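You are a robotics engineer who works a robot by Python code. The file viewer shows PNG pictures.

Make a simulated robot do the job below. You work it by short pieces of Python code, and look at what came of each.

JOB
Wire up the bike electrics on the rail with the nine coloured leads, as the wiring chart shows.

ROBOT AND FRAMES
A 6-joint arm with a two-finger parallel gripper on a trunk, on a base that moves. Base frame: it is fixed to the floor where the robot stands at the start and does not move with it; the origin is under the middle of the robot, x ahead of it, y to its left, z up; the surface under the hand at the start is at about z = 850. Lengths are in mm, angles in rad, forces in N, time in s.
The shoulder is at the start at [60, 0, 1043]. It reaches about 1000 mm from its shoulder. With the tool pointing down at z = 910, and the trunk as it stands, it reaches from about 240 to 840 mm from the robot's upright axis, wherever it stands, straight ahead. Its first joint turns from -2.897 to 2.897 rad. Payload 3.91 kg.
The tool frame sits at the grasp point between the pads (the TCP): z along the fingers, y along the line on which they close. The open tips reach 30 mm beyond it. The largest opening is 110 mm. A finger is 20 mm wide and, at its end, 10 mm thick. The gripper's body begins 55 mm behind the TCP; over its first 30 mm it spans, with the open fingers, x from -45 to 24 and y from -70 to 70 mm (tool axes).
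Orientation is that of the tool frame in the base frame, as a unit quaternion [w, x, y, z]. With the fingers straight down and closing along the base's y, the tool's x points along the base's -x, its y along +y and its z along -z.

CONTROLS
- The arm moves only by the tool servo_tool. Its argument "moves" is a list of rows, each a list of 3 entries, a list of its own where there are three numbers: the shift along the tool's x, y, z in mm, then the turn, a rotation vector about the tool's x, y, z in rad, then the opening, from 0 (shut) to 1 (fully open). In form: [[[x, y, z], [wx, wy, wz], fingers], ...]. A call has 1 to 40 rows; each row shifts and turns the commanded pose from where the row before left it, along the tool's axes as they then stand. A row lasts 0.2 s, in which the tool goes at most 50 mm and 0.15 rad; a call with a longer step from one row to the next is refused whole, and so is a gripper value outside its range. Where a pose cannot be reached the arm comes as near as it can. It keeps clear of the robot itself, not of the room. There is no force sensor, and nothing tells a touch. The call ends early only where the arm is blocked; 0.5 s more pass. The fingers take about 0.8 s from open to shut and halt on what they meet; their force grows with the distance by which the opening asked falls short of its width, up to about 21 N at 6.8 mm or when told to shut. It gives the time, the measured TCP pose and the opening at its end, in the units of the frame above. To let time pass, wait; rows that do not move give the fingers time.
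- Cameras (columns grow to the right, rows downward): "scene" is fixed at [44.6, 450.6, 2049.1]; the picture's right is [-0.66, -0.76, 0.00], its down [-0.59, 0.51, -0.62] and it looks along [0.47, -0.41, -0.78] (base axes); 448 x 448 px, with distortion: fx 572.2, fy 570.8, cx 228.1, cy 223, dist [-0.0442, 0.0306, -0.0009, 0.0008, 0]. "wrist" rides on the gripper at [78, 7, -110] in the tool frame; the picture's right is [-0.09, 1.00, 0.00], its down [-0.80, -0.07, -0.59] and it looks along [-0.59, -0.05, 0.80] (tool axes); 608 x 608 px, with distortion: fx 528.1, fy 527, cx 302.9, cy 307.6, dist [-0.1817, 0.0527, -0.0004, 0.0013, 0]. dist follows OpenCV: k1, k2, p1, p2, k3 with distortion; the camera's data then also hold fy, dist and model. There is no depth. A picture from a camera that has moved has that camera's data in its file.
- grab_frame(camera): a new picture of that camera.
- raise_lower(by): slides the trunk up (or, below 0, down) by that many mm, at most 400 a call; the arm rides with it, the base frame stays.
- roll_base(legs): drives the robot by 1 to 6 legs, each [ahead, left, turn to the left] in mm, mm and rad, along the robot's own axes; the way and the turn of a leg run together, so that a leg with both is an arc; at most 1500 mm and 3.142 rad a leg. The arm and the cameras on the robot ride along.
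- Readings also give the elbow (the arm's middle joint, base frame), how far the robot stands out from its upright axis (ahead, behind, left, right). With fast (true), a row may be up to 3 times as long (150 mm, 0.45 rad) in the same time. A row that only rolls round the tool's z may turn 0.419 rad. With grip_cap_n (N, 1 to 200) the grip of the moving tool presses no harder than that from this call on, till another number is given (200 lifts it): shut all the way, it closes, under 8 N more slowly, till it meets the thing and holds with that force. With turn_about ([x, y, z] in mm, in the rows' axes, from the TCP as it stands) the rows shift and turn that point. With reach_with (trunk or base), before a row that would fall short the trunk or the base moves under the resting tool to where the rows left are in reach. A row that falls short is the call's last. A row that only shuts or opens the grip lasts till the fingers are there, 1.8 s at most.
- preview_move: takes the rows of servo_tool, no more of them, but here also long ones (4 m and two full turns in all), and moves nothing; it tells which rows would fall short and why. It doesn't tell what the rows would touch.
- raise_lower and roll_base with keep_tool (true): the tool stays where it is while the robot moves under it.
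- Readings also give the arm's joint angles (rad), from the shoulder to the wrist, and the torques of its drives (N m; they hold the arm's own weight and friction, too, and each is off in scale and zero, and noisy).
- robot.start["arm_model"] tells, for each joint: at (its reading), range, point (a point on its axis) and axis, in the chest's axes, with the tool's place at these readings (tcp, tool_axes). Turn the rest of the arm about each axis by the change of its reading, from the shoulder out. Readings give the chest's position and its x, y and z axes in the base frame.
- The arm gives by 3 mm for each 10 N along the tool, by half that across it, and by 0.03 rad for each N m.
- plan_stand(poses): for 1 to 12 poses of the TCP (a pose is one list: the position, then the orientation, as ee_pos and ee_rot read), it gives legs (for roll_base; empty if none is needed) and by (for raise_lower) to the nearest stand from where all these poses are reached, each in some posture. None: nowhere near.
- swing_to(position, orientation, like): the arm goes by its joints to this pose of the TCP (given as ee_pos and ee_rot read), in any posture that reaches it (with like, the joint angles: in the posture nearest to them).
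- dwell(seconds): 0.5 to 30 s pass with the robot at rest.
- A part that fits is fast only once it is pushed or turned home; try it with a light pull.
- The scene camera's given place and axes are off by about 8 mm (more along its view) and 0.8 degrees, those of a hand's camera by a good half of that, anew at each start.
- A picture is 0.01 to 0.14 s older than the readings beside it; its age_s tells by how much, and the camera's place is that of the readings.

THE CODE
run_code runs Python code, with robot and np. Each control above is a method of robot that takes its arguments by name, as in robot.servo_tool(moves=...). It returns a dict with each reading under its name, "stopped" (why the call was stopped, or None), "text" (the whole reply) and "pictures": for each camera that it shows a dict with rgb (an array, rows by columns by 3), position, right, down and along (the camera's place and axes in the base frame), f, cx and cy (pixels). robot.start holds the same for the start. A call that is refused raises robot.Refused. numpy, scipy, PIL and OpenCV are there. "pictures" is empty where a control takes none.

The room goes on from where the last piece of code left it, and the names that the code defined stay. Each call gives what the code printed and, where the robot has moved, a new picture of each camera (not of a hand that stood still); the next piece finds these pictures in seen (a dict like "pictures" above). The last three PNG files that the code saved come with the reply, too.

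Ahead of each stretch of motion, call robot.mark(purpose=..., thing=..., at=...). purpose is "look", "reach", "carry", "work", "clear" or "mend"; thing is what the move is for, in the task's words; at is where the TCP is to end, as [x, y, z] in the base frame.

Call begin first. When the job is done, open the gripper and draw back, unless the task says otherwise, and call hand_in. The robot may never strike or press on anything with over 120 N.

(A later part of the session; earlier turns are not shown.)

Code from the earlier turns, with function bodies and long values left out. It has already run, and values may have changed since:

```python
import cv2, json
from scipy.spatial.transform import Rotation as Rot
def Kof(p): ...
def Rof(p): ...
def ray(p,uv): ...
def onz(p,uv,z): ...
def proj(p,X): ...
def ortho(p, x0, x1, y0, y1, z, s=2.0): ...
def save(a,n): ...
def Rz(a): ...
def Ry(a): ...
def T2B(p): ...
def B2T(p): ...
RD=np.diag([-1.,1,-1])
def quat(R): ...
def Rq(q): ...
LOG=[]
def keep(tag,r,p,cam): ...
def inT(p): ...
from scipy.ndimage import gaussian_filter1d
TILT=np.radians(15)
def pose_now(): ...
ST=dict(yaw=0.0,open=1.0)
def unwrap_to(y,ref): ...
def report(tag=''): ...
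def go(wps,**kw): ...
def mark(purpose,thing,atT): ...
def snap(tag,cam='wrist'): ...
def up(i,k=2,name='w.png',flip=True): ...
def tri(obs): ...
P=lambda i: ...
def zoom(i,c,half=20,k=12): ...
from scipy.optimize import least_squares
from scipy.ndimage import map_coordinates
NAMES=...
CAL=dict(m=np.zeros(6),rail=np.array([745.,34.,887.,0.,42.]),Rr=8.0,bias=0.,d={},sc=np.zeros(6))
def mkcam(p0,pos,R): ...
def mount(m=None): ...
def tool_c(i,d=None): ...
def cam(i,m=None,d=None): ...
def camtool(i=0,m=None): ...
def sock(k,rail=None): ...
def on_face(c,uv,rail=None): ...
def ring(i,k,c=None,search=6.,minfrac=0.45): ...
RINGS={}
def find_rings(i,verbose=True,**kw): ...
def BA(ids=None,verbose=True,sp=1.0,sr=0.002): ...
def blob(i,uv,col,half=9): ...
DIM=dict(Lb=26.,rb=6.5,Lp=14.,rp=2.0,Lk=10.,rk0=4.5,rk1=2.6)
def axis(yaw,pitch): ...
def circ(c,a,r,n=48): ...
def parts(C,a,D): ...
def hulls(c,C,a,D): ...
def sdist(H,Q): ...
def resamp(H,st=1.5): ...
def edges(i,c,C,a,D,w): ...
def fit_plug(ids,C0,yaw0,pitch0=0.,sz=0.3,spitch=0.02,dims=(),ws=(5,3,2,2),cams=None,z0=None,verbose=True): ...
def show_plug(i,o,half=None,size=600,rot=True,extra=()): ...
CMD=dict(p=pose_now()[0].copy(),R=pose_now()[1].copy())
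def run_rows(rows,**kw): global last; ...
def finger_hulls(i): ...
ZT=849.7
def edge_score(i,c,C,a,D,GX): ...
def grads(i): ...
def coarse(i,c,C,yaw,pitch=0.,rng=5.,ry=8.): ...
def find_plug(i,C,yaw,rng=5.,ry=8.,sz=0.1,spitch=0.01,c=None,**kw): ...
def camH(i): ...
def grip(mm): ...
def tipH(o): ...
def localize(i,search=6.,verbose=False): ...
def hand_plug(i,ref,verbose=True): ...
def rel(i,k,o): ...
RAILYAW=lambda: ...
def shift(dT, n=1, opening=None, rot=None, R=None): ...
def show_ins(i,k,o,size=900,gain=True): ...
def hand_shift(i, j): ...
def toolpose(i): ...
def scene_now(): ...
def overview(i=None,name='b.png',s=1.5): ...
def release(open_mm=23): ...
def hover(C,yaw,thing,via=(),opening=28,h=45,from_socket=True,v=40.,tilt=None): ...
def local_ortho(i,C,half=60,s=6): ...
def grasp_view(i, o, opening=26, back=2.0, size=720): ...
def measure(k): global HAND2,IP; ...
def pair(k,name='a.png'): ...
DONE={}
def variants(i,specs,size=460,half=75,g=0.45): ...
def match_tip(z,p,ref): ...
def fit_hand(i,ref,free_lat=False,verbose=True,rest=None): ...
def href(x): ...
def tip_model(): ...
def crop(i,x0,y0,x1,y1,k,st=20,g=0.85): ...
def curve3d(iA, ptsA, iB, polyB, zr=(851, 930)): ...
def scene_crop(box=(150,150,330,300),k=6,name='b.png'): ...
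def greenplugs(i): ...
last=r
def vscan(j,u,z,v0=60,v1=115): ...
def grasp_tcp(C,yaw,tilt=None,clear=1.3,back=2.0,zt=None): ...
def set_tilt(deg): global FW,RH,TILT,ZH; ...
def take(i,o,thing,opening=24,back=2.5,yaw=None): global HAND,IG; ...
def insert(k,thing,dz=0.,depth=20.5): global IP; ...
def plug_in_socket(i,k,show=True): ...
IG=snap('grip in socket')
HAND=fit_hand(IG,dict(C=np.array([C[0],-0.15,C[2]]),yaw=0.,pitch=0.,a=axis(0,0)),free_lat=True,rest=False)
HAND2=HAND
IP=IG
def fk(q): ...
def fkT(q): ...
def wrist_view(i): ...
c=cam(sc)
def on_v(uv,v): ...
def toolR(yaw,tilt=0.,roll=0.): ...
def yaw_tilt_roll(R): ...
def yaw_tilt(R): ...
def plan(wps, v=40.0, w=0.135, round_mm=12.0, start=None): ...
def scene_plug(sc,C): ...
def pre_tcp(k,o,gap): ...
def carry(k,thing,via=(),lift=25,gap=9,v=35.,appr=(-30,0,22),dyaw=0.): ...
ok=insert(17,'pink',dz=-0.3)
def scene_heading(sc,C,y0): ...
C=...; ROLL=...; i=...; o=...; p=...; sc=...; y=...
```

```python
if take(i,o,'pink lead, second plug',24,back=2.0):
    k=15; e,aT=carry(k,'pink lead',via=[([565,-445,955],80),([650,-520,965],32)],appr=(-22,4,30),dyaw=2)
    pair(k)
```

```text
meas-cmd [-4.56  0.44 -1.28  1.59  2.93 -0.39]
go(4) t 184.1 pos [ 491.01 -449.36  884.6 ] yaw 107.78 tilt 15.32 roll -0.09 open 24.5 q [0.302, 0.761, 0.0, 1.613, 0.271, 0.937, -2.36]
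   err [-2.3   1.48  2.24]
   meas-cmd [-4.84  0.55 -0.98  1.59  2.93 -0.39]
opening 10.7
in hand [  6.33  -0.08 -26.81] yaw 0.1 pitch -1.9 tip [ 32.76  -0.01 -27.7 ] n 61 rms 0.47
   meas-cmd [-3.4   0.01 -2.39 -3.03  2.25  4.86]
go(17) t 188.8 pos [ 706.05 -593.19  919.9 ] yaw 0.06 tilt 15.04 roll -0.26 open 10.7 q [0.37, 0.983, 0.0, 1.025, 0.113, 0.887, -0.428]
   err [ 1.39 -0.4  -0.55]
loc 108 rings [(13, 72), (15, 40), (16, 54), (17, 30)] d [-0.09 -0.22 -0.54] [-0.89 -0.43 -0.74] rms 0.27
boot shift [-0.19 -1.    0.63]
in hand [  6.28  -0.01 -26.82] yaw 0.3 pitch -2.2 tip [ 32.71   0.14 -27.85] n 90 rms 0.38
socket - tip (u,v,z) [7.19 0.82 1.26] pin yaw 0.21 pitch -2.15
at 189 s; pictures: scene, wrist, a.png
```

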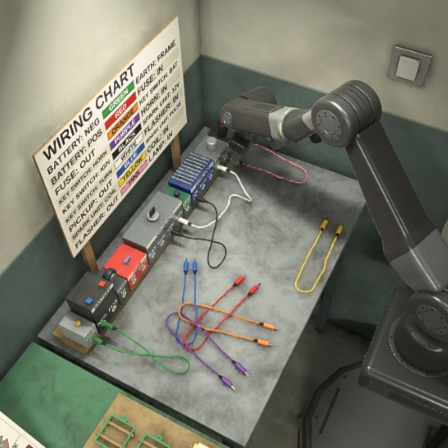

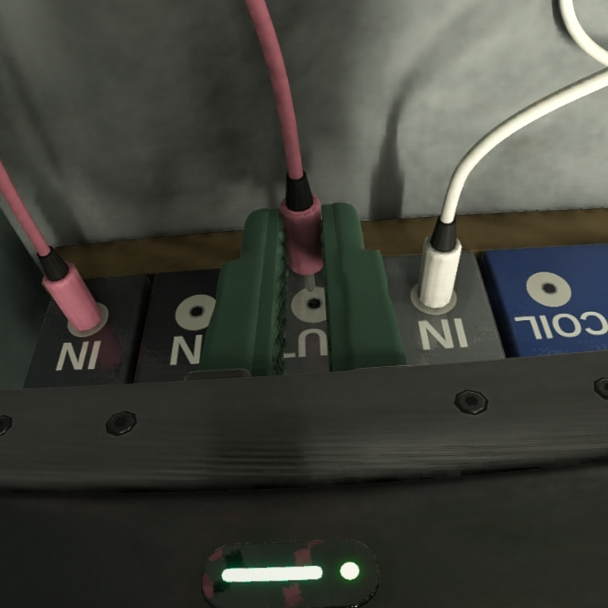

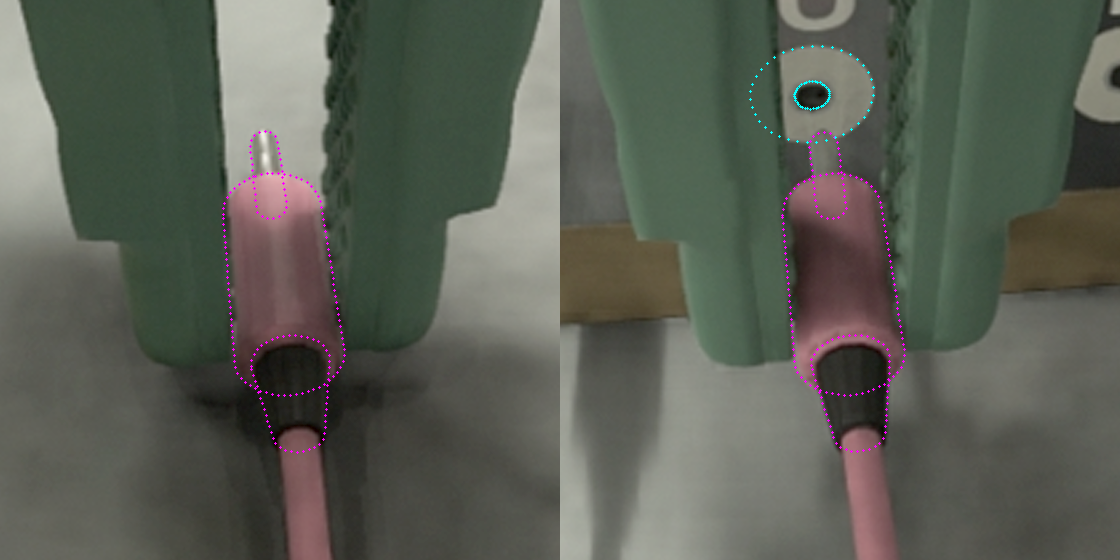

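```python
def free_z(i,x0,z0):
    out=[]
    for dz in np.arange(-3,3.1,0.75):
        o=fit_plug([i],[x0-dz*0.95,-0.1,z0+dz],0.,sz=0.01,spitch=0.001,ws=(3,2),cams={i:camH(i)},verbose=False)
        GX=grads(i); GX['mask'][:]=False; out.append((round(z0+dz,1),round(o['C'][0],1),round(edge_score(i,camH(i),o['C'],o['a'],DIM,GX)/len(resamp(hulls(camH(i),o['C'],o['a'],DIM)[0],2.)),2)))
    return out
print([tuple(map(float,x)) for x in free_z(IG,8,-28.5)]); print([tuple(map(float,x)) for x in free_z(IP,8,-28.5)])
ref=dict(C=np.array([8.3,-0.1,-29.0]),yaw=0.,pitch=0.,a=axis(0,0))
HAND=fit_hand(IG,ref,True); HAND2=fit_hand(IP,HAND); pair(15)
```

```text
[(-31.5, 11.2, 5.07), (-30.8, 10.4, 5.17), (-30.0, 9.5, 5.22), (-29.2, 8.7, 5.26), (-28.5, 7.9, 5.23), (-27.8, 7.1, 5.14), (-27.0, 6.2, 4.95), (-26.2, 5.4, 4.76), (-25.5, 4.5, 4.75)]
[(-31.5, 11.0, 5.73), (-30.8, 10.2, 6.06), (-30.0, 9.4, 6.15), (-29.2, 8.6, 6.33), (-28.5, 7.8, 6.33), (-27.8, 7.0, 6.47), (-27.0, 6.1, 6.48), (-26.2, 5.3, 6.47), (-25.5, 4.4, 6.26)]
in hand [  8.41  -0.19 -28.9 ] yaw 0.2 pitch -0.9 tip [ 34.86  -0.11 -29.31] n 64 rms 0.41
in hand [  8.26  -0.11 -28.9 ] yaw 0.4 pitch -0.4 tip [ 34.71   0.05 -29.09] n 92 rms 0.38
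at 189 s; pictures: a.png
```

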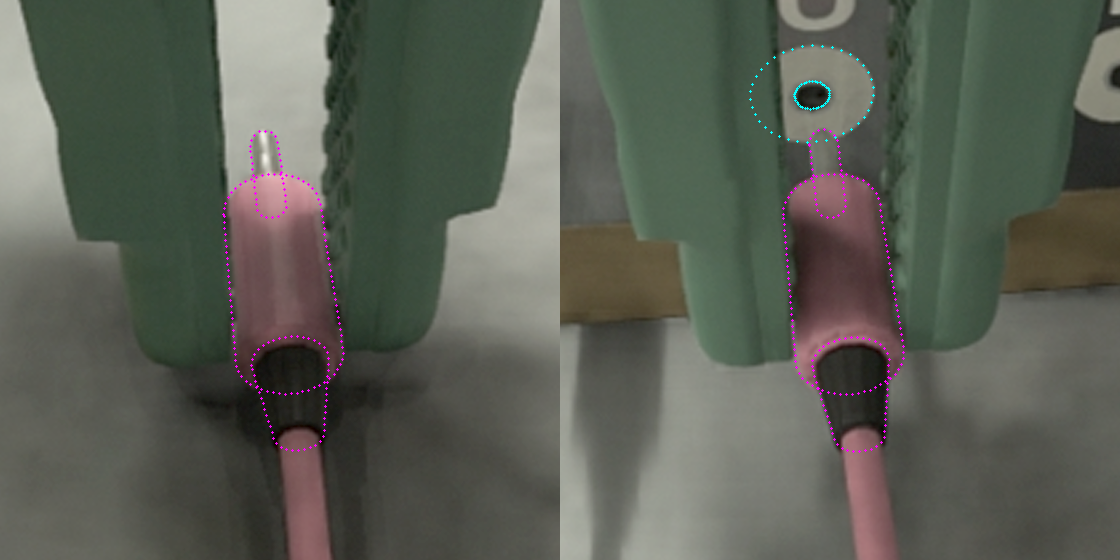

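```python
ok=insert(15,'pink'); print(ok)
sc=overview()
```

```text
socket - tip (u,v,z) [5.19 0.92 2.51] pin yaw 0.28 pitch -0.35
   meas-cmd [-4.06 -0.21 -2.3  -3.03  2.25  4.86]
loc 109 rings [(13, 72), (15, 31), (16, 62), (17, 43)] d [ 0.63  0.18 -0.54] [-1.25 -0.66 -0.21] rms 0.35
socket - tip (u,v,z) [3.28 0.18 0.62] pin yaw 0.38 pitch -0.34
   meas-cmd [-9.77 -0.44 -2.68 -0.02 18.1   4.87]
loc 110 rings [(13, 72), (16, 72), (17, 41)] d [0.18 0.31 0.22] [-1.12 -0.86 -0.91] rms 0.35
socket - tip (u,v,z) [-13.32  -0.11  -0.11] pin yaw 0.31 pitch -1.31
PRESSED depth 13.17 slip -0.15 (0.93) wrist torque -3.59
   meas-cmd [-1.09 -0.47 -2.92 -3.26 -1.74  0.86]
loc 111 rings [(13, 72), (16, 72), (17, 42)] d [-0.04  0.36  0.19] [-1.7  -0.35 -0.38] rms 0.33
socket - tip (u,v,z) [-13.3   -0.16  -0.22] pin yaw 0.18 pitch -0.15
PULLED depth 13.12 slip -0.17 wrist torque 0.89
True
at 192 s; pictures: scene, wrist, b.png
```

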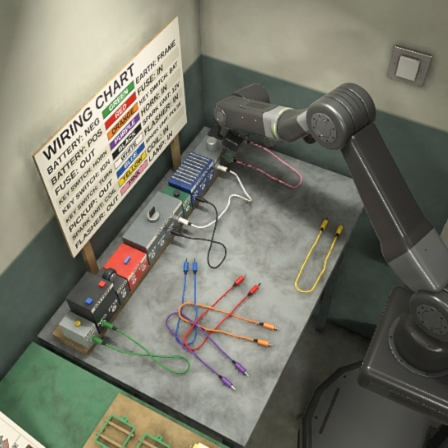

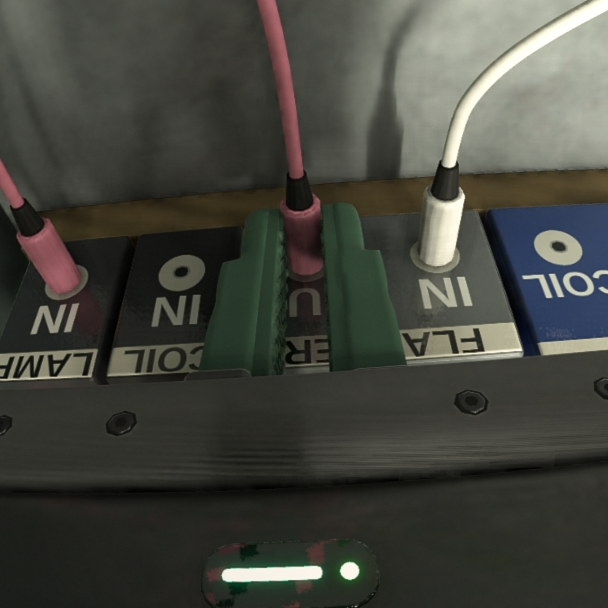

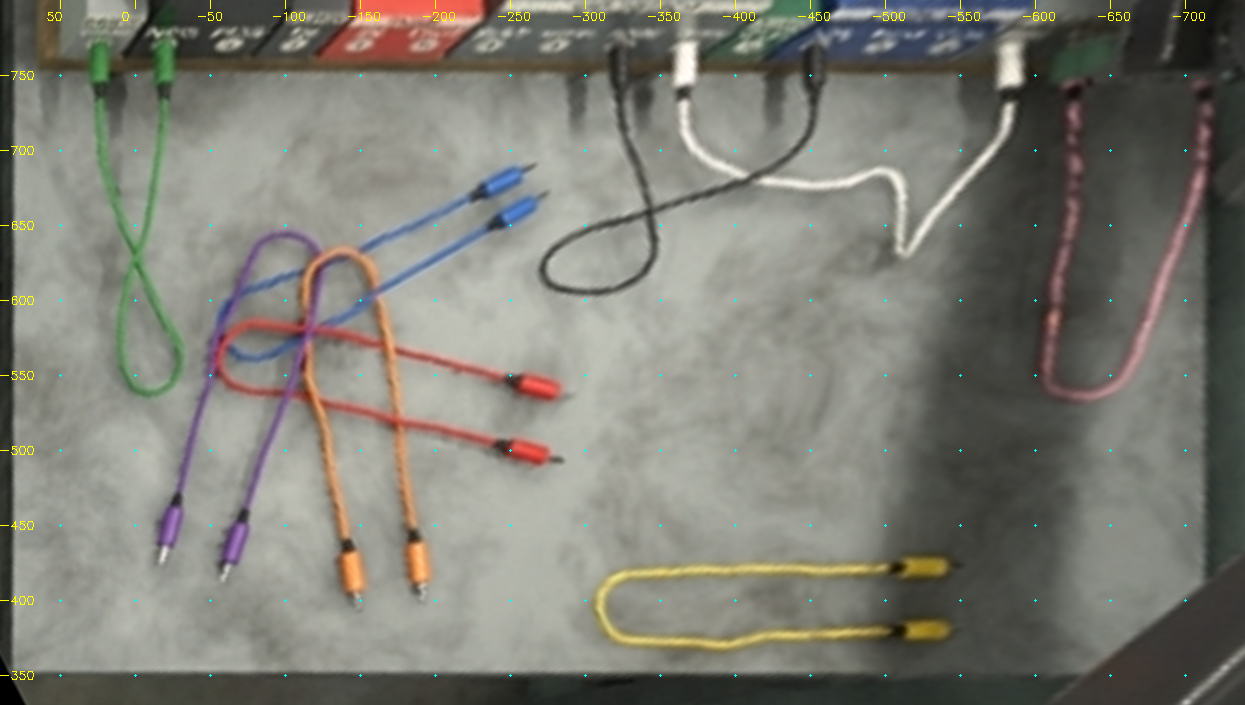

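```python
def take(i,o,thing,opening=24,back=2.0,yaw=None):
    global HAND,IG
    yaw=unwrap_to(o['yaw'] if yaw is None else yaw,ST['yaw'])
    G=grasp_tcp(o['C'],yaw,back=back); mark('reach',thing,G)
    tp,tR=tool_c(i); zc=CMD['p'][2]-1.6; G2=G.copy(); G2[2]-=0.7*(zc-tp[2])
    go([(G2+[0,0,16],yaw,TILT,opening),(G2,yaw,TILT,opening)],start=(tp,tR),v=20,round_mm=4)
    dz=pose_now()[0][2]-G[2]
    if dz>1.4: run_rows(shift([0,0,-dz*0.8],1)); dz=pose_now()[0][2]-G[2]
    grip(0); IG=snap('grip '+thing); dz=(dz+pose_now()[0][2]-G[2])/2
    ref=href(FW-0.3+back); ref['C'][2]+=-0.7*dz
    HAND=fit_hand(IG,ref,free_lat=True); print('dz',dz)
    return 8.5<last['opening']<12
C=scene_plug(sc,[418,-527]); y=np.radians(-90); print(C)
release()
i=hover(C,y,'yellow lead, first plug',via=[([620,-560,965],-0.5,TILT,26)],opening=28)
o=find_plug(i,C,y,rng=8,ry=8); save(grasp_view(i,o,24,back=2,size=480),'a.png')
```

```text
[ 418.97 -524.85  855.7 ]
   meas-cmd [-4.05  1.01 -2.22  0.64 -2.48  1.38]
opening 23.0
   meas-cmd [-6.57 -0.14 -0.18 -1.29 -0.74 -0.43]
go(14) t 196.1 pos [ 416.57 -516.4   930.1 ] yaw -90.10 tilt 15.11 roll -0.10 open 27.7 q [0.286, 0.541, 0.0, 2.007, -0.485, 0.572, 1.698]
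   err [-2.4  -0.72  2.74]
plug [ 415.28 -523.59  855.7 ] yaw -88.3 pitch 0.2 {} n 143 rms 0.32
at 196 s; pictures: scene, wrist, a.png
```

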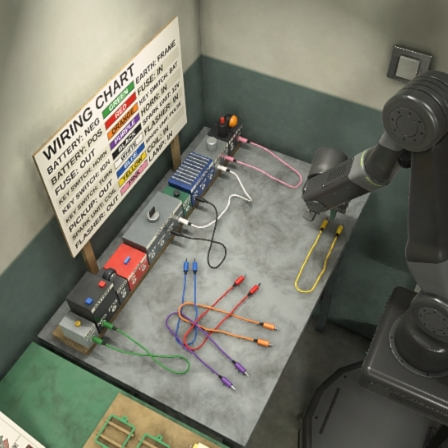

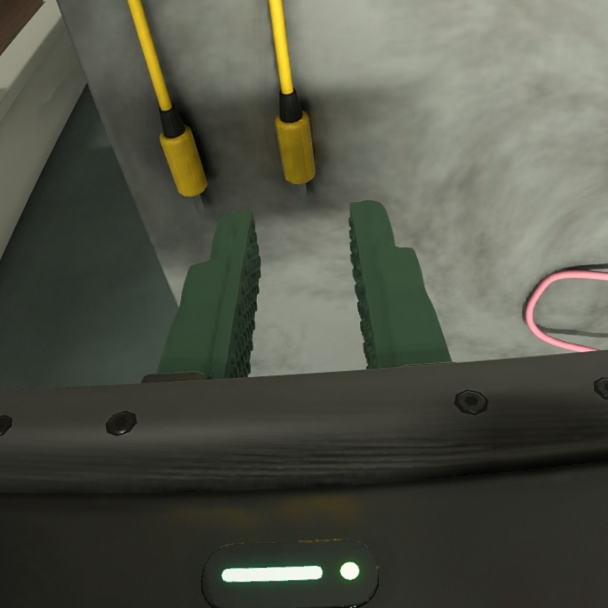

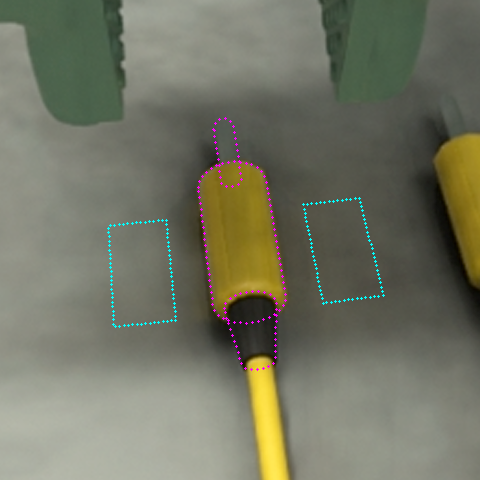

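```python
if take(i,o,'yellow lead, first plug',24,back=2.0):
    p0,_=pose_now(); mark('carry','yellow lead to SPARK UNIT COIL',pre_tcp(13,HAND,-13))
    go([(p0+[0,0,22],ST['yaw'],TILT,0),([500,-480,945],np.radians(-60),TILT,0),([575,-415,955],np.radians(-28),TILT,0),([635,-440,962],np.radians(-20),TILT,0)],v=30,round_mm=12)
    sc=overview()
```

```text
meas-cmd [-4.71 -0.87 -2.09 -1.68  4.7  -1.12]
go(4) t 197.3 pos [ 416.4  -515.47  881.5 ] yaw -88.30 tilt 14.95 roll -0.31 open 24.8 q [0.304, 0.661, 0.0, 2.059, -0.654, 0.414, 1.841]
   err [ 1.39 -1.04 -1.73]
   meas-cmd [-5.07 -1.8  -0.89 -1.68  4.7  -1.12]
opening 10.8
in hand [  7.52  -0.26 -26.88] yaw -0.5 pitch 0.6 tip [ 33.97  -0.49 -26.62] n 83 rms 0.43
dz -0.25891000361525585
   meas-cmd [-5.83 -2.96 -1.55 -0.37  0.95  2.76]
go(12) t 201.0 pos [ 633.78 -441.05  962.5 ] yaw -19.78 tilt 15.18 roll 0.14 open 10.8 q [0.106, 0.696, 0.0, 1.489, -0.093, 0.696, 0.307]
   err [-1.22 -1.05  0.5 ]
at 201 s; pictures: scene, wrist, b.png
```

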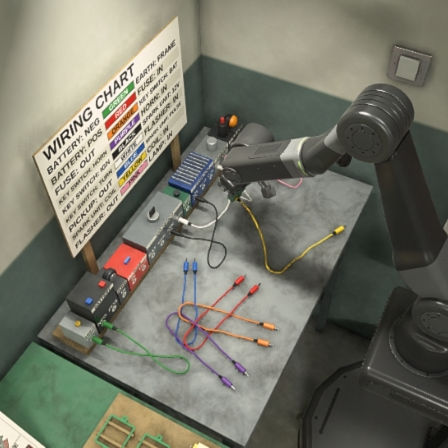

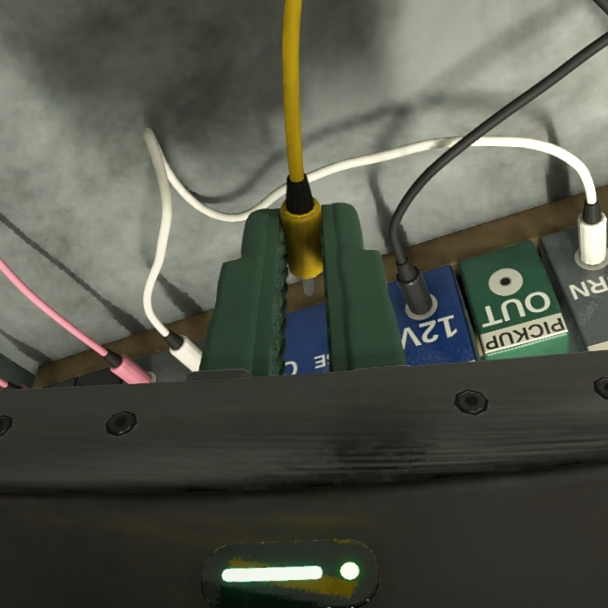

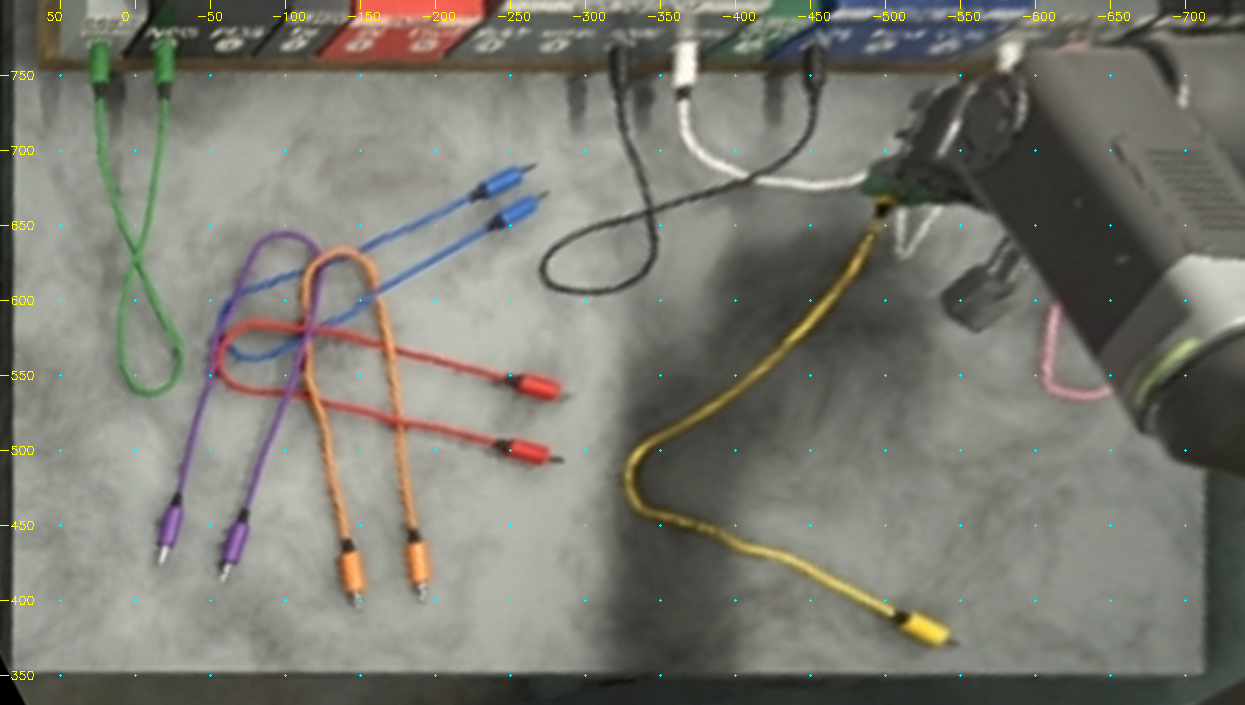

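```python
k=13; e,aT=carry(k,'yellow lead',lift=0,appr=(-10,6,28),dyaw=-2,v=28); pair(k)
```

```text
meas-cmd [-4.85 -0.56 -3.76 -1.59  1.91  0.15]
go(6) t 202.7 pos [ 704.64 -506.24  917.2 ] yaw -0.39 tilt 14.95 roll -0.07 open 10.8 q [0.234, 0.92, 0.0, 1.169, 0.075, 0.799, -0.269]
   err [ 0.83  2.22 -2.17]
loc 116 rings [(11, 24), (12, 72), (13, 45)] d [0.28 0.62 0.41] [-0.68 -0.81  0.5 ] rms 0.32
boot shift [ 0.01 -1.    0.78]
in hand [  7.68  -0.18 -26.88] yaw -0.4 pitch 0.4 tip [ 34.13  -0.35 -26.7 ] n 92 rms 0.38
socket - tip (u,v,z) [ 7.15 -2.45  1.3 ] pin yaw -0.79 pitch 0.38
at 203 s; pictures: scene, wrist, a.png
```

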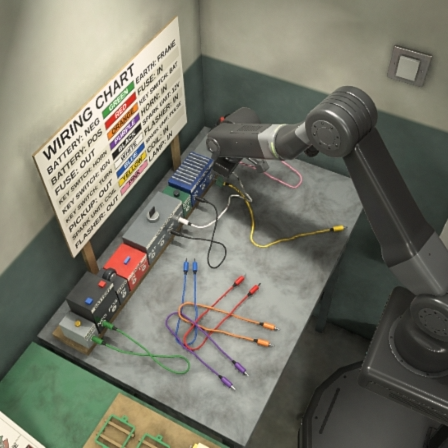

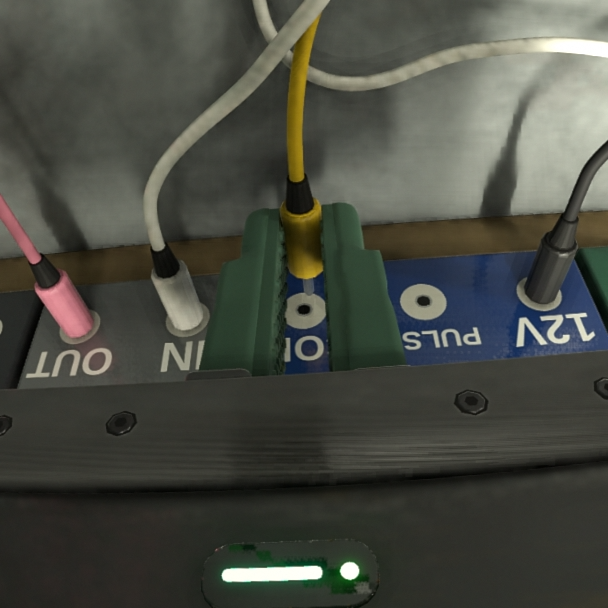

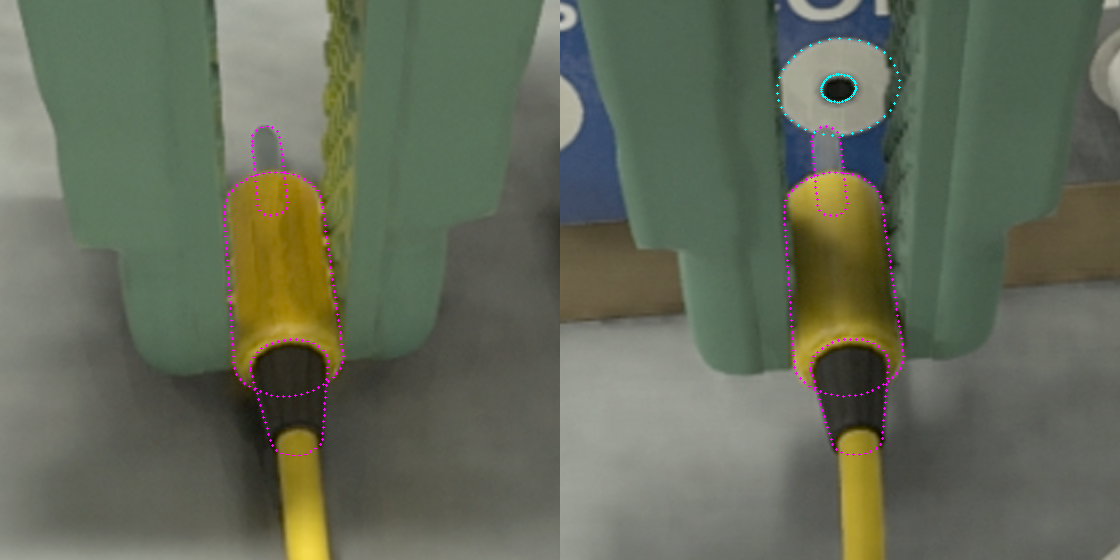

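```python
ok=insert(13,'yellow'); print(ok)
if ok:
    sc=scene_now(); C=onz(cam(sc),blob(sc,(338,229),None,8),ZT+6); y=scene_heading(sc,C,np.radians(-125)); print(C,np.degrees(y))
    release(); p,_=pose_now()
    i=hover(C,y,'yellow lead, second plug',from_socket=False,via=[(p+[-2,0,22],0,TILT,23),(p+[-14,0,62],-0.05,TILT,23),([620,-505,990],-0.6,TILT,26)],opening=28)
    o=find_plug(i,C,y,rng=8,ry=12); save(grasp_view(i,o,24,back=2,size=480),'a.png')
```

```text
socket - tip (u,v,z) [ 7.15 -2.45  1.3 ] pin yaw -0.79 pitch 0.38
   meas-cmd [-4.06 -0.28 -2.   -1.33  1.87 -1.8 ]
loc 117 rings [(12, 72), (13, 36), (14, 25)] d [ 0.12  0.24 -0.51] [-1.08 -0.64 -0.02] rms 0.34
socket - tip (u,v,z) [2.92 0.33 0.02] pin yaw -0.85 pitch 0.38
   meas-cmd [-9.54 -0.35 -2.36 -2.31 16.46 -4.29]
loc 118 rings [(12, 72), (15, 21)] d [-0.59 -0.05  0.53] [-0.69 -0.32 -0.18] rms 0.28
socket - tip (u,v,z) [-13.76   0.21   0.09] pin yaw -1.03 pitch -0.53
PRESSED depth 13.59 slip -0.17 (0.93) wrist torque -3.38
   meas-cmd [-1.38 -0.26 -2.62 -3.65  0.29 -2.1 ]
loc 119 rings [(12, 72), (15, 25)] d [-1.02 -0.2   0.09] [ 0.01 -0.32 -1.  ] rms 0.31
socket - tip (u,v,z) [-13.76   0.2   -0.04] pin yaw -0.98 pitch 0.43
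PULLED depth 13.62 slip -0.13 wrist torque 0.49
True
[ 382.61 -528.92  855.7 ] -146.0
   meas-cmd [-3.96 -0.01 -1.62  0.73  3.49  0.46]
opening 22.7
   meas-cmd [-4.22 -0.83 -1.02  0.25  2.26  2.42]
go(22) t 212.2 pos [ 389.92 -524.47  926.8 ] yaw -145.89 tilt 14.96 roll 0.06 open 27.9 q [0.34, 0.586, 0.0, 1.894, -0.284, 0.838, 2.419]
   err [-0.29 -0.67 -0.56]
plug [ 379.16 -528.08  855.7 ] yaw -148.2 pitch 0.1 {} n 153 rms 0.32
at 212 s; pictures: scene, wrist, a.png
```

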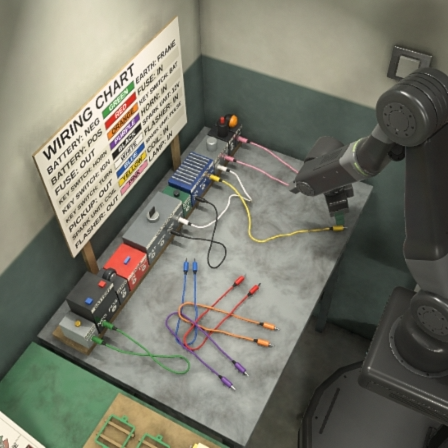

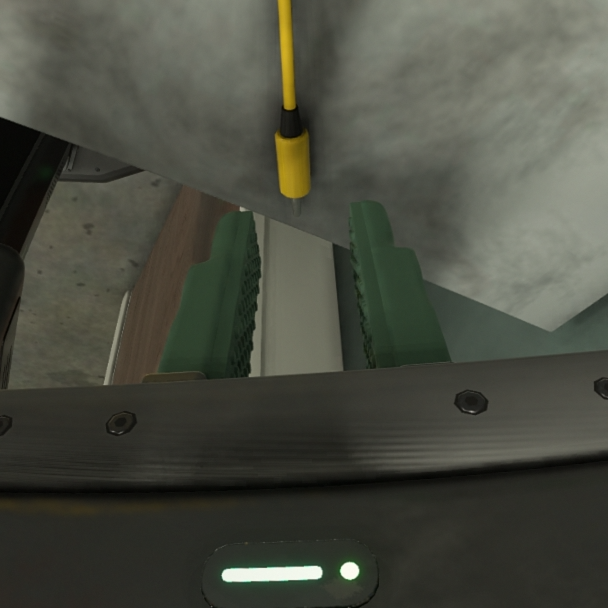

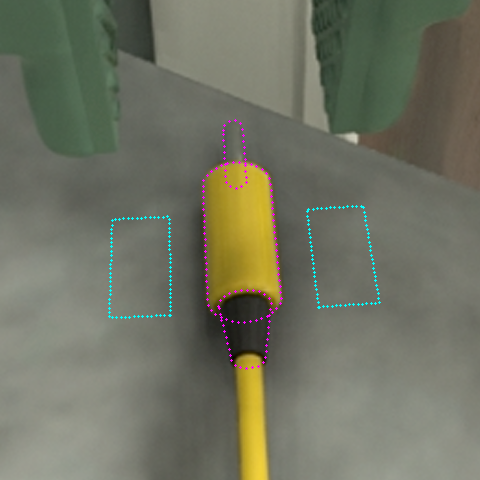

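```python
if take(i,o,'yellow lead, second plug',24,back=2.0):
    k=16; e,aT=carry(k,'yellow lead',via=[([460,-570,950],-112),([560,-605,962],-66),([650,-622,965],-20)],appr=(-16,2,28),dyaw=-2)
    pair(k)
```

```text
meas-cmd [-4.07 -1.51 -1.67  0.36  4.98  3.35]
go(4) t 213.5 pos [ 386.86 -524.34  882.1 ] yaw -148.08 tilt 15.11 roll -0.12 open 24.6 q [0.347, 0.689, 0.0, 1.923, -0.314, 0.721, 2.496]
   err [-0.09 -1.1  -0.69]
   meas-cmd [-3.74 -1.21 -1.17  2.34  5.16  3.12]
opening 10.5
in hand [  9.14  -0.15 -27.08] yaw -0.2 pitch -0.4 tip [ 35.59  -0.25 -27.25] n 49 rms 0.46
dz -0.008910003615255846
   meas-cmd [-2.57 -1.48 -1.55 -2.06 -1.35 -1.88]
go(22) t 219.1 pos [ 702.28 -635.62  921.5 ] yaw -0.53 tilt 15.37 roll -0.25 open 10.5 q [0.433, 1.011, 0.0, 0.958, 0.131, 0.929, -0.487]
   err [ 0.62 -1.16  1.5 ]
loc 123 rings [(16, 43), (17, 22)] d [ 0.04  0.68 -0.76] [0.07 0.13 0.12] rms 0.20
boot shift [-0.06  0.    0.6 ]
in hand [  9.1   -0.18 -27.08] yaw -0.3 pitch -0.4 tip [ 35.55  -0.33 -27.27] n 85 rms 0.30
socket - tip (u,v,z) [ 8.36  1.04 -0.86] pin yaw -0.85 pitch -0.10
at 219 s; pictures: scene, wrist, a.png
```

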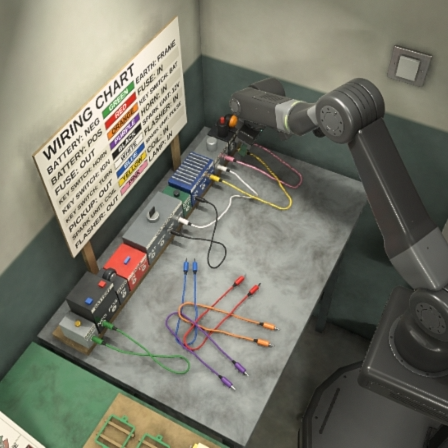

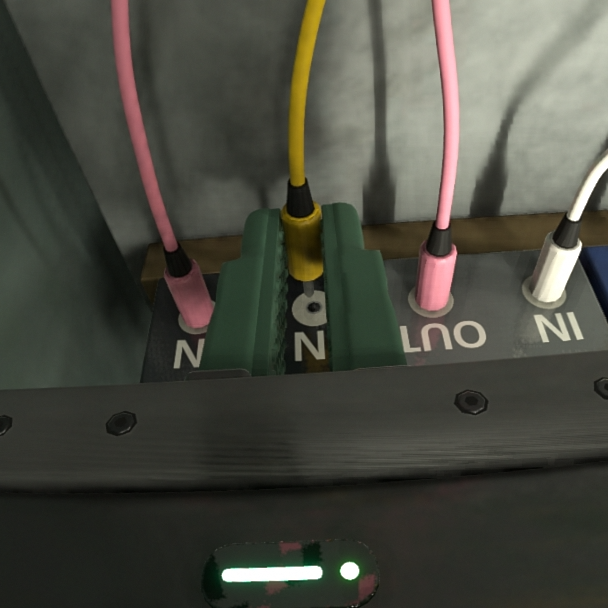

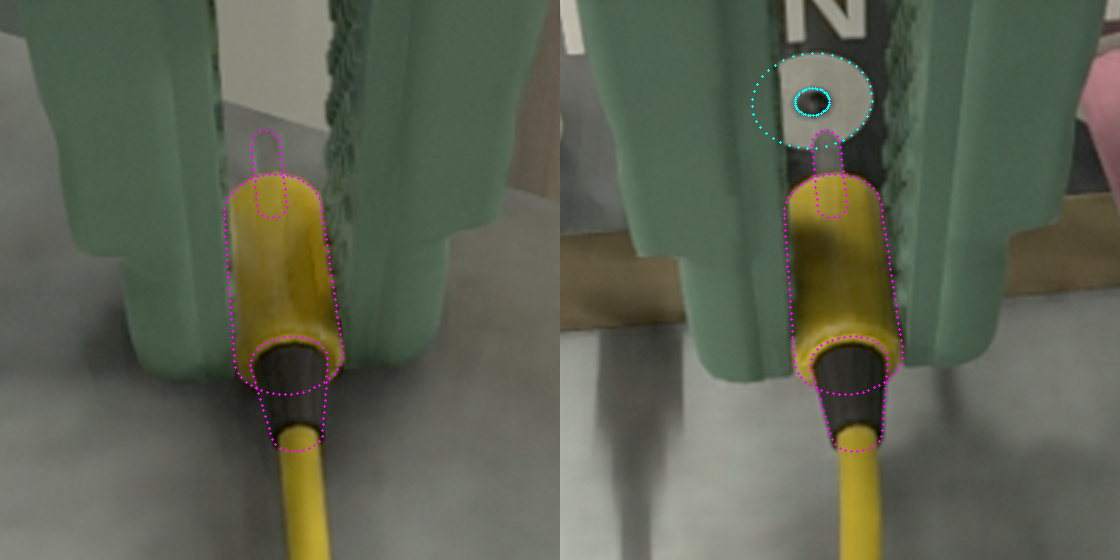

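```python
DONE.setdefault(9,dict(thing='white'))
def occl(i,c,held=None):
    m=np.zeros((608,608),'u1')
    for H in finger_hulls(i): cv2.fillConvexPoly(m,np.round(H).astype('i4'),1)
    a=axis(RAILYAW(),0)
    for k in DONE:
        C=sock(k)-a*13.2
        if (C-c['position'])@c['along']>40 and abs((C-c['position'])@c['right'])<0.9*((C-c['position'])@c['along']):
            for H in hulls(c,C,a,DIM)[::2]: cv2.fillConvexPoly(m,np.round(H).astype('i4'),1)
    if held is not None:
        Hs=hulls(camH(i),held['C'],held['a'],DIM)
        for H in Hs: cv2.fillConvexPoly(m,np.round(H).astype('i4'),1)
    yy,xx=np.mgrid[:608,:608]; m[(yy>386-xx*0.058)|(xx<2)|(xx>605)|(yy<2)]=1
    return cv2.dilate(m,np.ones((3,3),'u1'))>0
def find_rings2(i,search,held):
    c=cam(i); rgb=LOG[i]['p']['rgb'].astype('f4'); g=np.log(cv2.GaussianBlur(rgb.min(2)*0.5+rgb[...,1]*0.5,(0,0),0.5)+25); gl=rgb.min(2)*0.5+rgb[...,1]*0.5
    M=occl(i,c,held); Rr=CAL['Rr']; ang=np.linspace(0,2*np.pi,72,endpoint=False); E=np.c_[0*ang,np.cos(ang),np.sin(ang)]
    ks=[k for k in range(18) if (sock(k)-c['position'])@c['along']>40 and abs((sock(k)-c['position'])@c['right'])<0.72*((sock(k)-c['position'])@c['along'])]
    if not ks: return []
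    def samp(im,X): q=proj(c,X.reshape(-1,3)); return map_coordinates(im,[q[:,1],q[:,0]],order=1,mode='nearest').reshape(X.shape[:-1])
    S=np.array([sock(k) for k in ks]); Mf=M.astype('f4'); best=(-1,None)
    for dv in np.arange(-search,search+.01,0.5):
        for dz in np.arange(-search,search+.01,0.5):
            B=S[:,None]+[0,dv,dz]; A1=B+E[::2]*(Rr-0.7); A2=B+E[::2]*(Rr+0.7)
            ok=(samp(Mf,A1)+samp(Mf,A2))<0.01; sc=np.clip(samp(g,A1)-samp(g,A2),-0.1,0.3)[ok].sum()
            if sc>best[0]: best=(sc,np.array([0,dv,dz]))
    out=[]; rs=np.linspace(Rr-1.4,Rr+1.4,29)
    for k in ks:
        C=sock(k)+best[1]; X=C+E[:,None,:]*rs[None,:,None]; pr=samp(gl,X); free=samp(Mf,X).max(1)<0.01; pts=[]
        if free.sum()<10: continue
        his=pr[:,:3].mean(1); los=pr[:,-3:].mean(1); hm=np.median(his[free]); lm=np.median(los[free])
        for j in np.where(free)[0]:
            hi,lo,p=his[j],los[j],pr[j]
            if hi-lo<max(10,0.5*(hm-lm)) or lo>lm+0.3*(hm-lm): continue
            mid=(hi+lo)/2; w=np.where((p[:-1]>=mid)&(p[1:]<mid))[0]
            if len(w)==1: w=w[0]; pts.append(C+E[j]*(rs[w]+(p[w]-mid)/(p[w]-p[w+1])*(rs[1]-rs[0])))
        if len(pts)<10: continue
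        pts=np.array(pts); f=least_squares(lambda x:np.r_[np.hypot(pts[:,1]-x[0],pts[:,2]-x[1])-Rr,(x-C[1:])*0.05],C[1:],loss='cauchy',f_scale=0.1); ok=abs(f.fun[:-2])<0.25
        if ok.sum()>=10: out.append(dict(k=k,edge=proj(c,pts[ok]),n=int(ok.sum())))
    return out
def localize(i,search=4.,verbose=False):
    CAL['d'].pop(i,None); held=HAND if 8<LOG[i]['open']<12.5 else None
    for it in range(2):
        out=find_rings2(i,search if it==0 else 0.5,held); RINGS[i]=out
        if not out: print('no rings'); return None
        def f(d):
            c=cam(i,None,d); res=[d[:3]/1.2,d[3:]/0.002]
            for o in out:
                Q=on_face(c,o['edge']); C=sock(o['k']); s=c['f']/np.linalg.norm(C-c['position'])
                res.append(((np.linalg.norm(Q-C,axis=1)-CAL['Rr'])*s-CAL['bias'])/0.7)
            return np.concatenate(res)
        r=least_squares(f,CAL['d'].get(i,np.zeros(6)),x_scale=[1,1,1,.002,.002,.002],loss='soft_l1'); CAL['d'][i]=r.x
    print('loc',i,'rings',[(o['k'],o['n']) for o in out],'d',r.x[:3],'rms %.2f'%np.sqrt(np.mean(r.fun**2)))
    return out
localize(IP); e,aT=rel(IP,16,HAND2)
assert np.linalg.norm(e-[8.36,1.04,-0.86])<1.5
ok=insert(16,'yellow'); print(ok)
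```

```text
loc 123 rings [(14, 30), (15, 26), (16, 28)] d [-0.27  0.73 -0.54] rms 0.23
socket - tip (u,v,z) [ 8.67  1.   -1.08] pin yaw -0.82 pitch -0.08
socket - tip (u,v,z) [ 8.67  1.   -1.08] pin yaw -0.82 pitch -0.08
   meas-cmd [-4.   -0.6  -1.98 -1.57  2.6   0.16]
loc 124 rings [(14, 33), (15, 24), (16, 18), (17, 12)] d [-0.06  0.14 -0.33] rms 0.16
socket - tip (u,v,z) [ 3.76 -0.53  0.08] pin yaw -0.75 pitch -0.24
   meas-cmd [-10.51  -1.62  -0.51   1.72  18.38  -1.78]
loc 125 rings [(14, 25), (15, 33), (17, 30)] d [-0.41  1.12 -1.28] rms 0.28
socket - tip (u,v,z) [-13.17   0.23  -0.16] pin yaw -0.86 pitch -1.07
PRESSED depth 12.90 slip -0.27 (0.90) wrist torque -3.65
   meas-cmd [-1.86 -1.42 -0.75 -2.32 -1.29  0.07]
loc 126 rings [(14, 27), (15, 38), (17, 27)] d [-0.59  0.8  -1.14] rms 0.25
socket - tip (u,v,z) [-13.2    0.15  -0.22] pin yaw -0.81 pitch -0.03
PULLED depth 13.01 slip -0.18 wrist torque 0.72
True
at 222 s; pictures: scene, wrist
```

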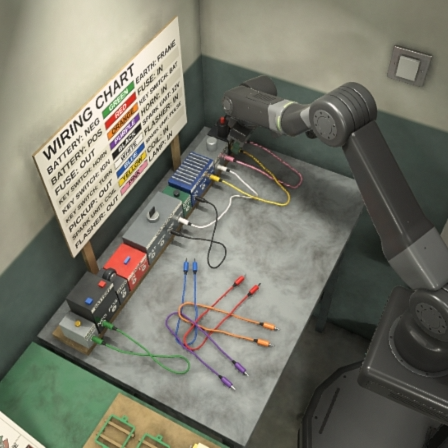

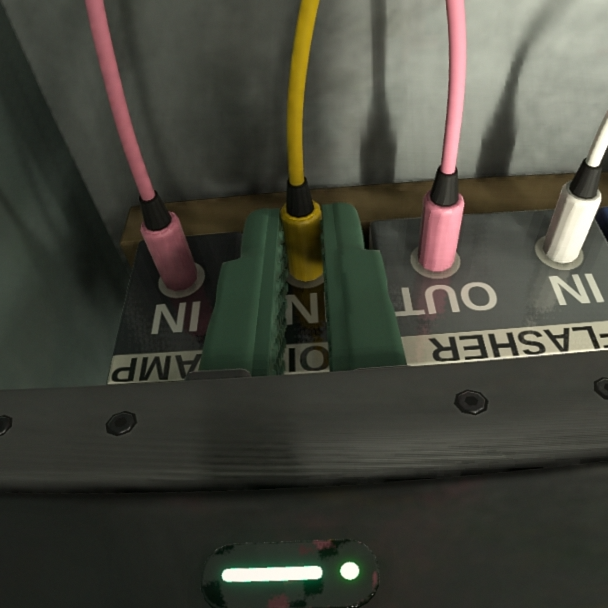

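```python
release(); p,_=pose_now()
GA=np.array([629.,-140.,860.]); yawA=np.radians(-88); tcpA=GA+[0,0,25]
mark('reach','orange lead, by its bend, to draw it out of the heap',tcpA)
go([(p+[-3,0,20],0,TILT,23),(p+[-22,8,60],0,TILT,23),([640,-480,1000],-0.35,0.2,22),([630,-220,975],yawA*0.9,0.03,16),(tcpA+[0,0,32],yawA,0.,15)],round_mm=10)
i=snap('hover orange bend'); IA=i
save(crop(i,150,40,450,300,3),'a.png'); save(np.hstack([crop(4,415,100,535,180,5),crop(2,190,205,310,285,5)]),'b.png')
```

```text
meas-cmd [-3.93 -0.4  -2.55 -0.11 -1.72 -1.62]
opening 22.8
   meas-cmd [-3.94 -0.73 -1.96 -2.43  1.54  0.38]
go(17) t 227.7 pos [ 628.18 -140.48  917.8 ] yaw -87.89 tilt 0.13 roll -0.19 open 15.5 q [-0.405, 0.852, 0.0, 1.3, 0.0, 0.991, 1.944]
   err [-0.82 -0.48  0.8 ]
at 228 s; pictures: scene, wrist, a.png, b.png
```

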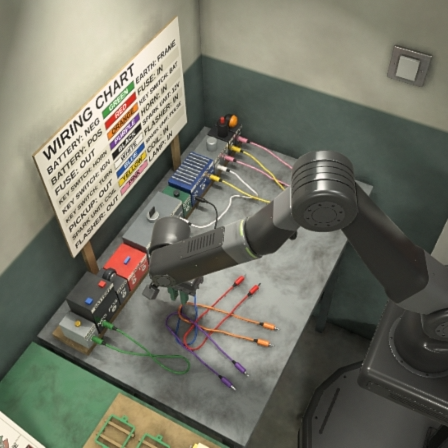

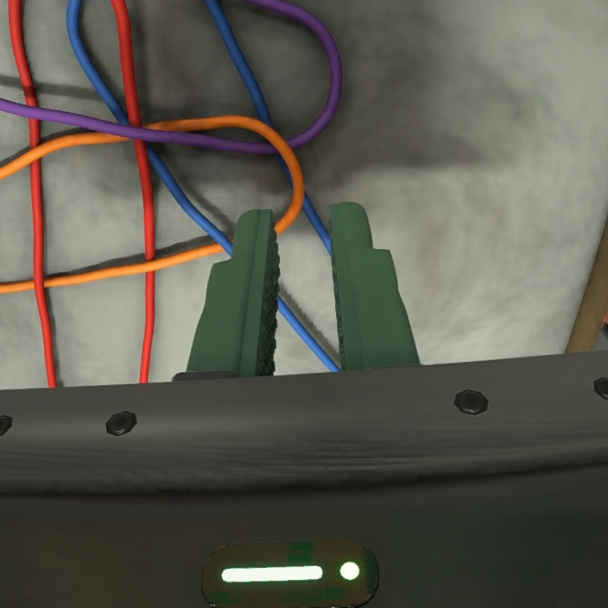

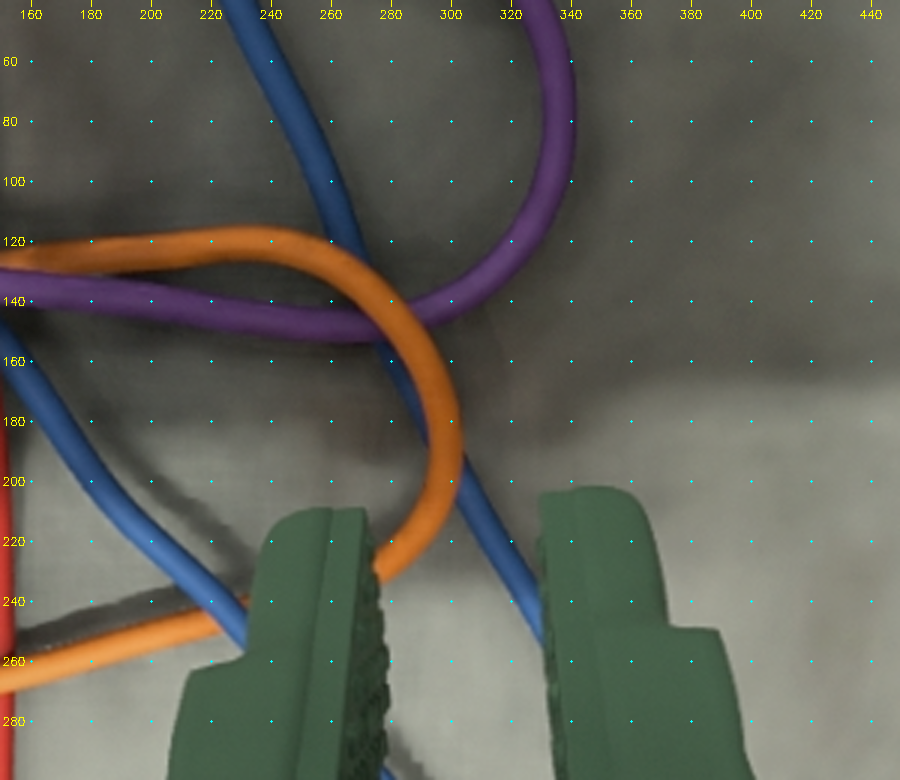

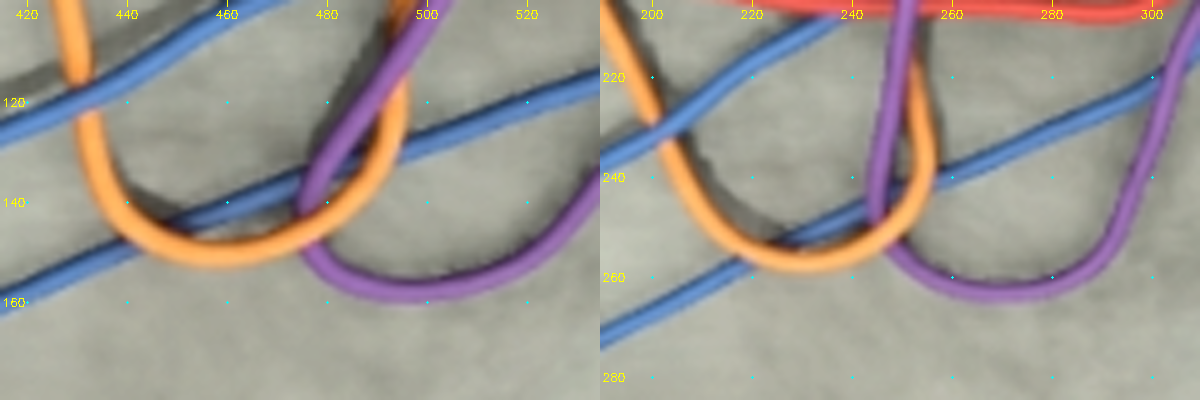

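```python
PO=[(200,124),(230,120),(250,122),(268,130),(284,145),(294,163),(298,183),(296,202),(289,218),(278,229),(222,246),(180,257)]
A=curve3d(4,[(488,135),(478,144),(468,149),(458,150.3),(448,148.7),(440,144),(434,134)],IA,PO,zr=(850,880))
B=curve3d(2,[(252,246),(245,253),(238,256.3),(230,257),(222,255),(215,250)],IA,PO,zr=(850,880))
print('blue'); curve3d(4,[(466,138),(455,143),(430,153),(420,158)],IA,[(255,100),(268,130),(285,168),(303,198),(318,228),(332,252)],zr=(845,870))
```

```text
(488, 135) [ 615.06 -116.13  858.  ] miss 0.2
(478, 144) [ 622.44 -122.83  858.5 ] miss 0.1
(468, 149) [ 625.5  -130.53  860.  ] miss 0.3
(458, 150.3) [ 625.84 -138.35  860.5 ] miss 0.2
(448, 148.7) [ 617.4  -149.02  869.5 ] miss 0.0
(440, 144) [ 621.99 -151.77  856.5 ] miss 0.7
(434, 134) [ 613.04 -157.11  856.  ] miss 0.2
(252, 246) [ 617.37 -116.85  859.  ] miss 0.2
(245, 253) [ 623.31 -124.06  860.5 ] miss 0.2
(238, 256.3) [ 625.65 -130.84  861.5 ] miss 0.3
(230, 257) [ 626.03 -138.45  861.  ] miss 0.4
(222, 255) [ 624.1  -145.84  859.5 ] miss 0.1
(215, 250) [ 621.91 -152.95  853.  ] miss 0.2
blue
(466, 138) [ 620.93 -130.75  852.  ] miss 0.3
(455, 143) [ 624.65 -138.97  852.5 ] miss 0.4
(430, 153) [ 632.66 -157.67  852.5 ] miss 0.5
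(420, 158) [ 636.1  -165.41  853.5 ] miss 0.4
at 228 s; pictures: none, as the robot has not moved
```

```python
tp,tR=tool_c(IA); X=onz(cam(IA),(298,185),860.5); print(X,tp,CMD['p'][2]-1.6)
tcpA=np.array([X[0]-0.7,-138.5,885.7]); yawA=np.radians(-91)
go([(tcpA+[0,0,12],yawA,0.,13),(tcpA,yawA,0.,13)],start=(tp,tR),v=15,round_mm=3)
run_rows([[[0,0,0],[0,0,0],0.0]],grip_cap_n=6); print(last['opening'])
i=snap('pinch orange'); save(crop(i,180,100,430,320,2),'a.png')
if 2.5<last['opening']<5:
    mark('work','orange lead, drawn out of the heap',[625,-150,1170])
    go([(tcpA+[2,0,30],yawA,0.,0),([640,-140,1010],yawA,0.,0)],v=17,round_mm=8)
    sc=scene_crop((140,240,300,400),6)
```

```text
[ 626.27 -136.59  860.5 ] [ 627.98 -140.63  917.63] 918.1616883759248
   meas-cmd [-4.36 -0.15 -2.53 -3.51  6.07 -4.1 ]
go(4) t 229.1 pos [ 625.41 -137.68  885.3 ] yaw -91.19 tilt 0.04 roll -0.25 open 13.6 q [-0.412, 0.899, 0.0, 1.323, 0.0, 0.92, 2.005]
   err [-0.16  0.82 -0.4 ]
   meas-cmd [-4.88 -0.38 -2.13 -2.4   4.41 -2.46]
3.2
   meas-cmd [-5.73 -1.66 -1.99 -2.96  8.85 -5.78]
go(9) t 232.7 pos [ 638.61 -141.54 1010.2 ] yaw -91.19 tilt 0.04 roll -0.25 open 3.8 q [-0.398, 0.749, 0.0, 1.19, -0.002, 1.203, 1.991]
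   err [-1.39 -1.54  0.2 ]
at 233 s; pictures: scene, wrist, a.png, b.png
```

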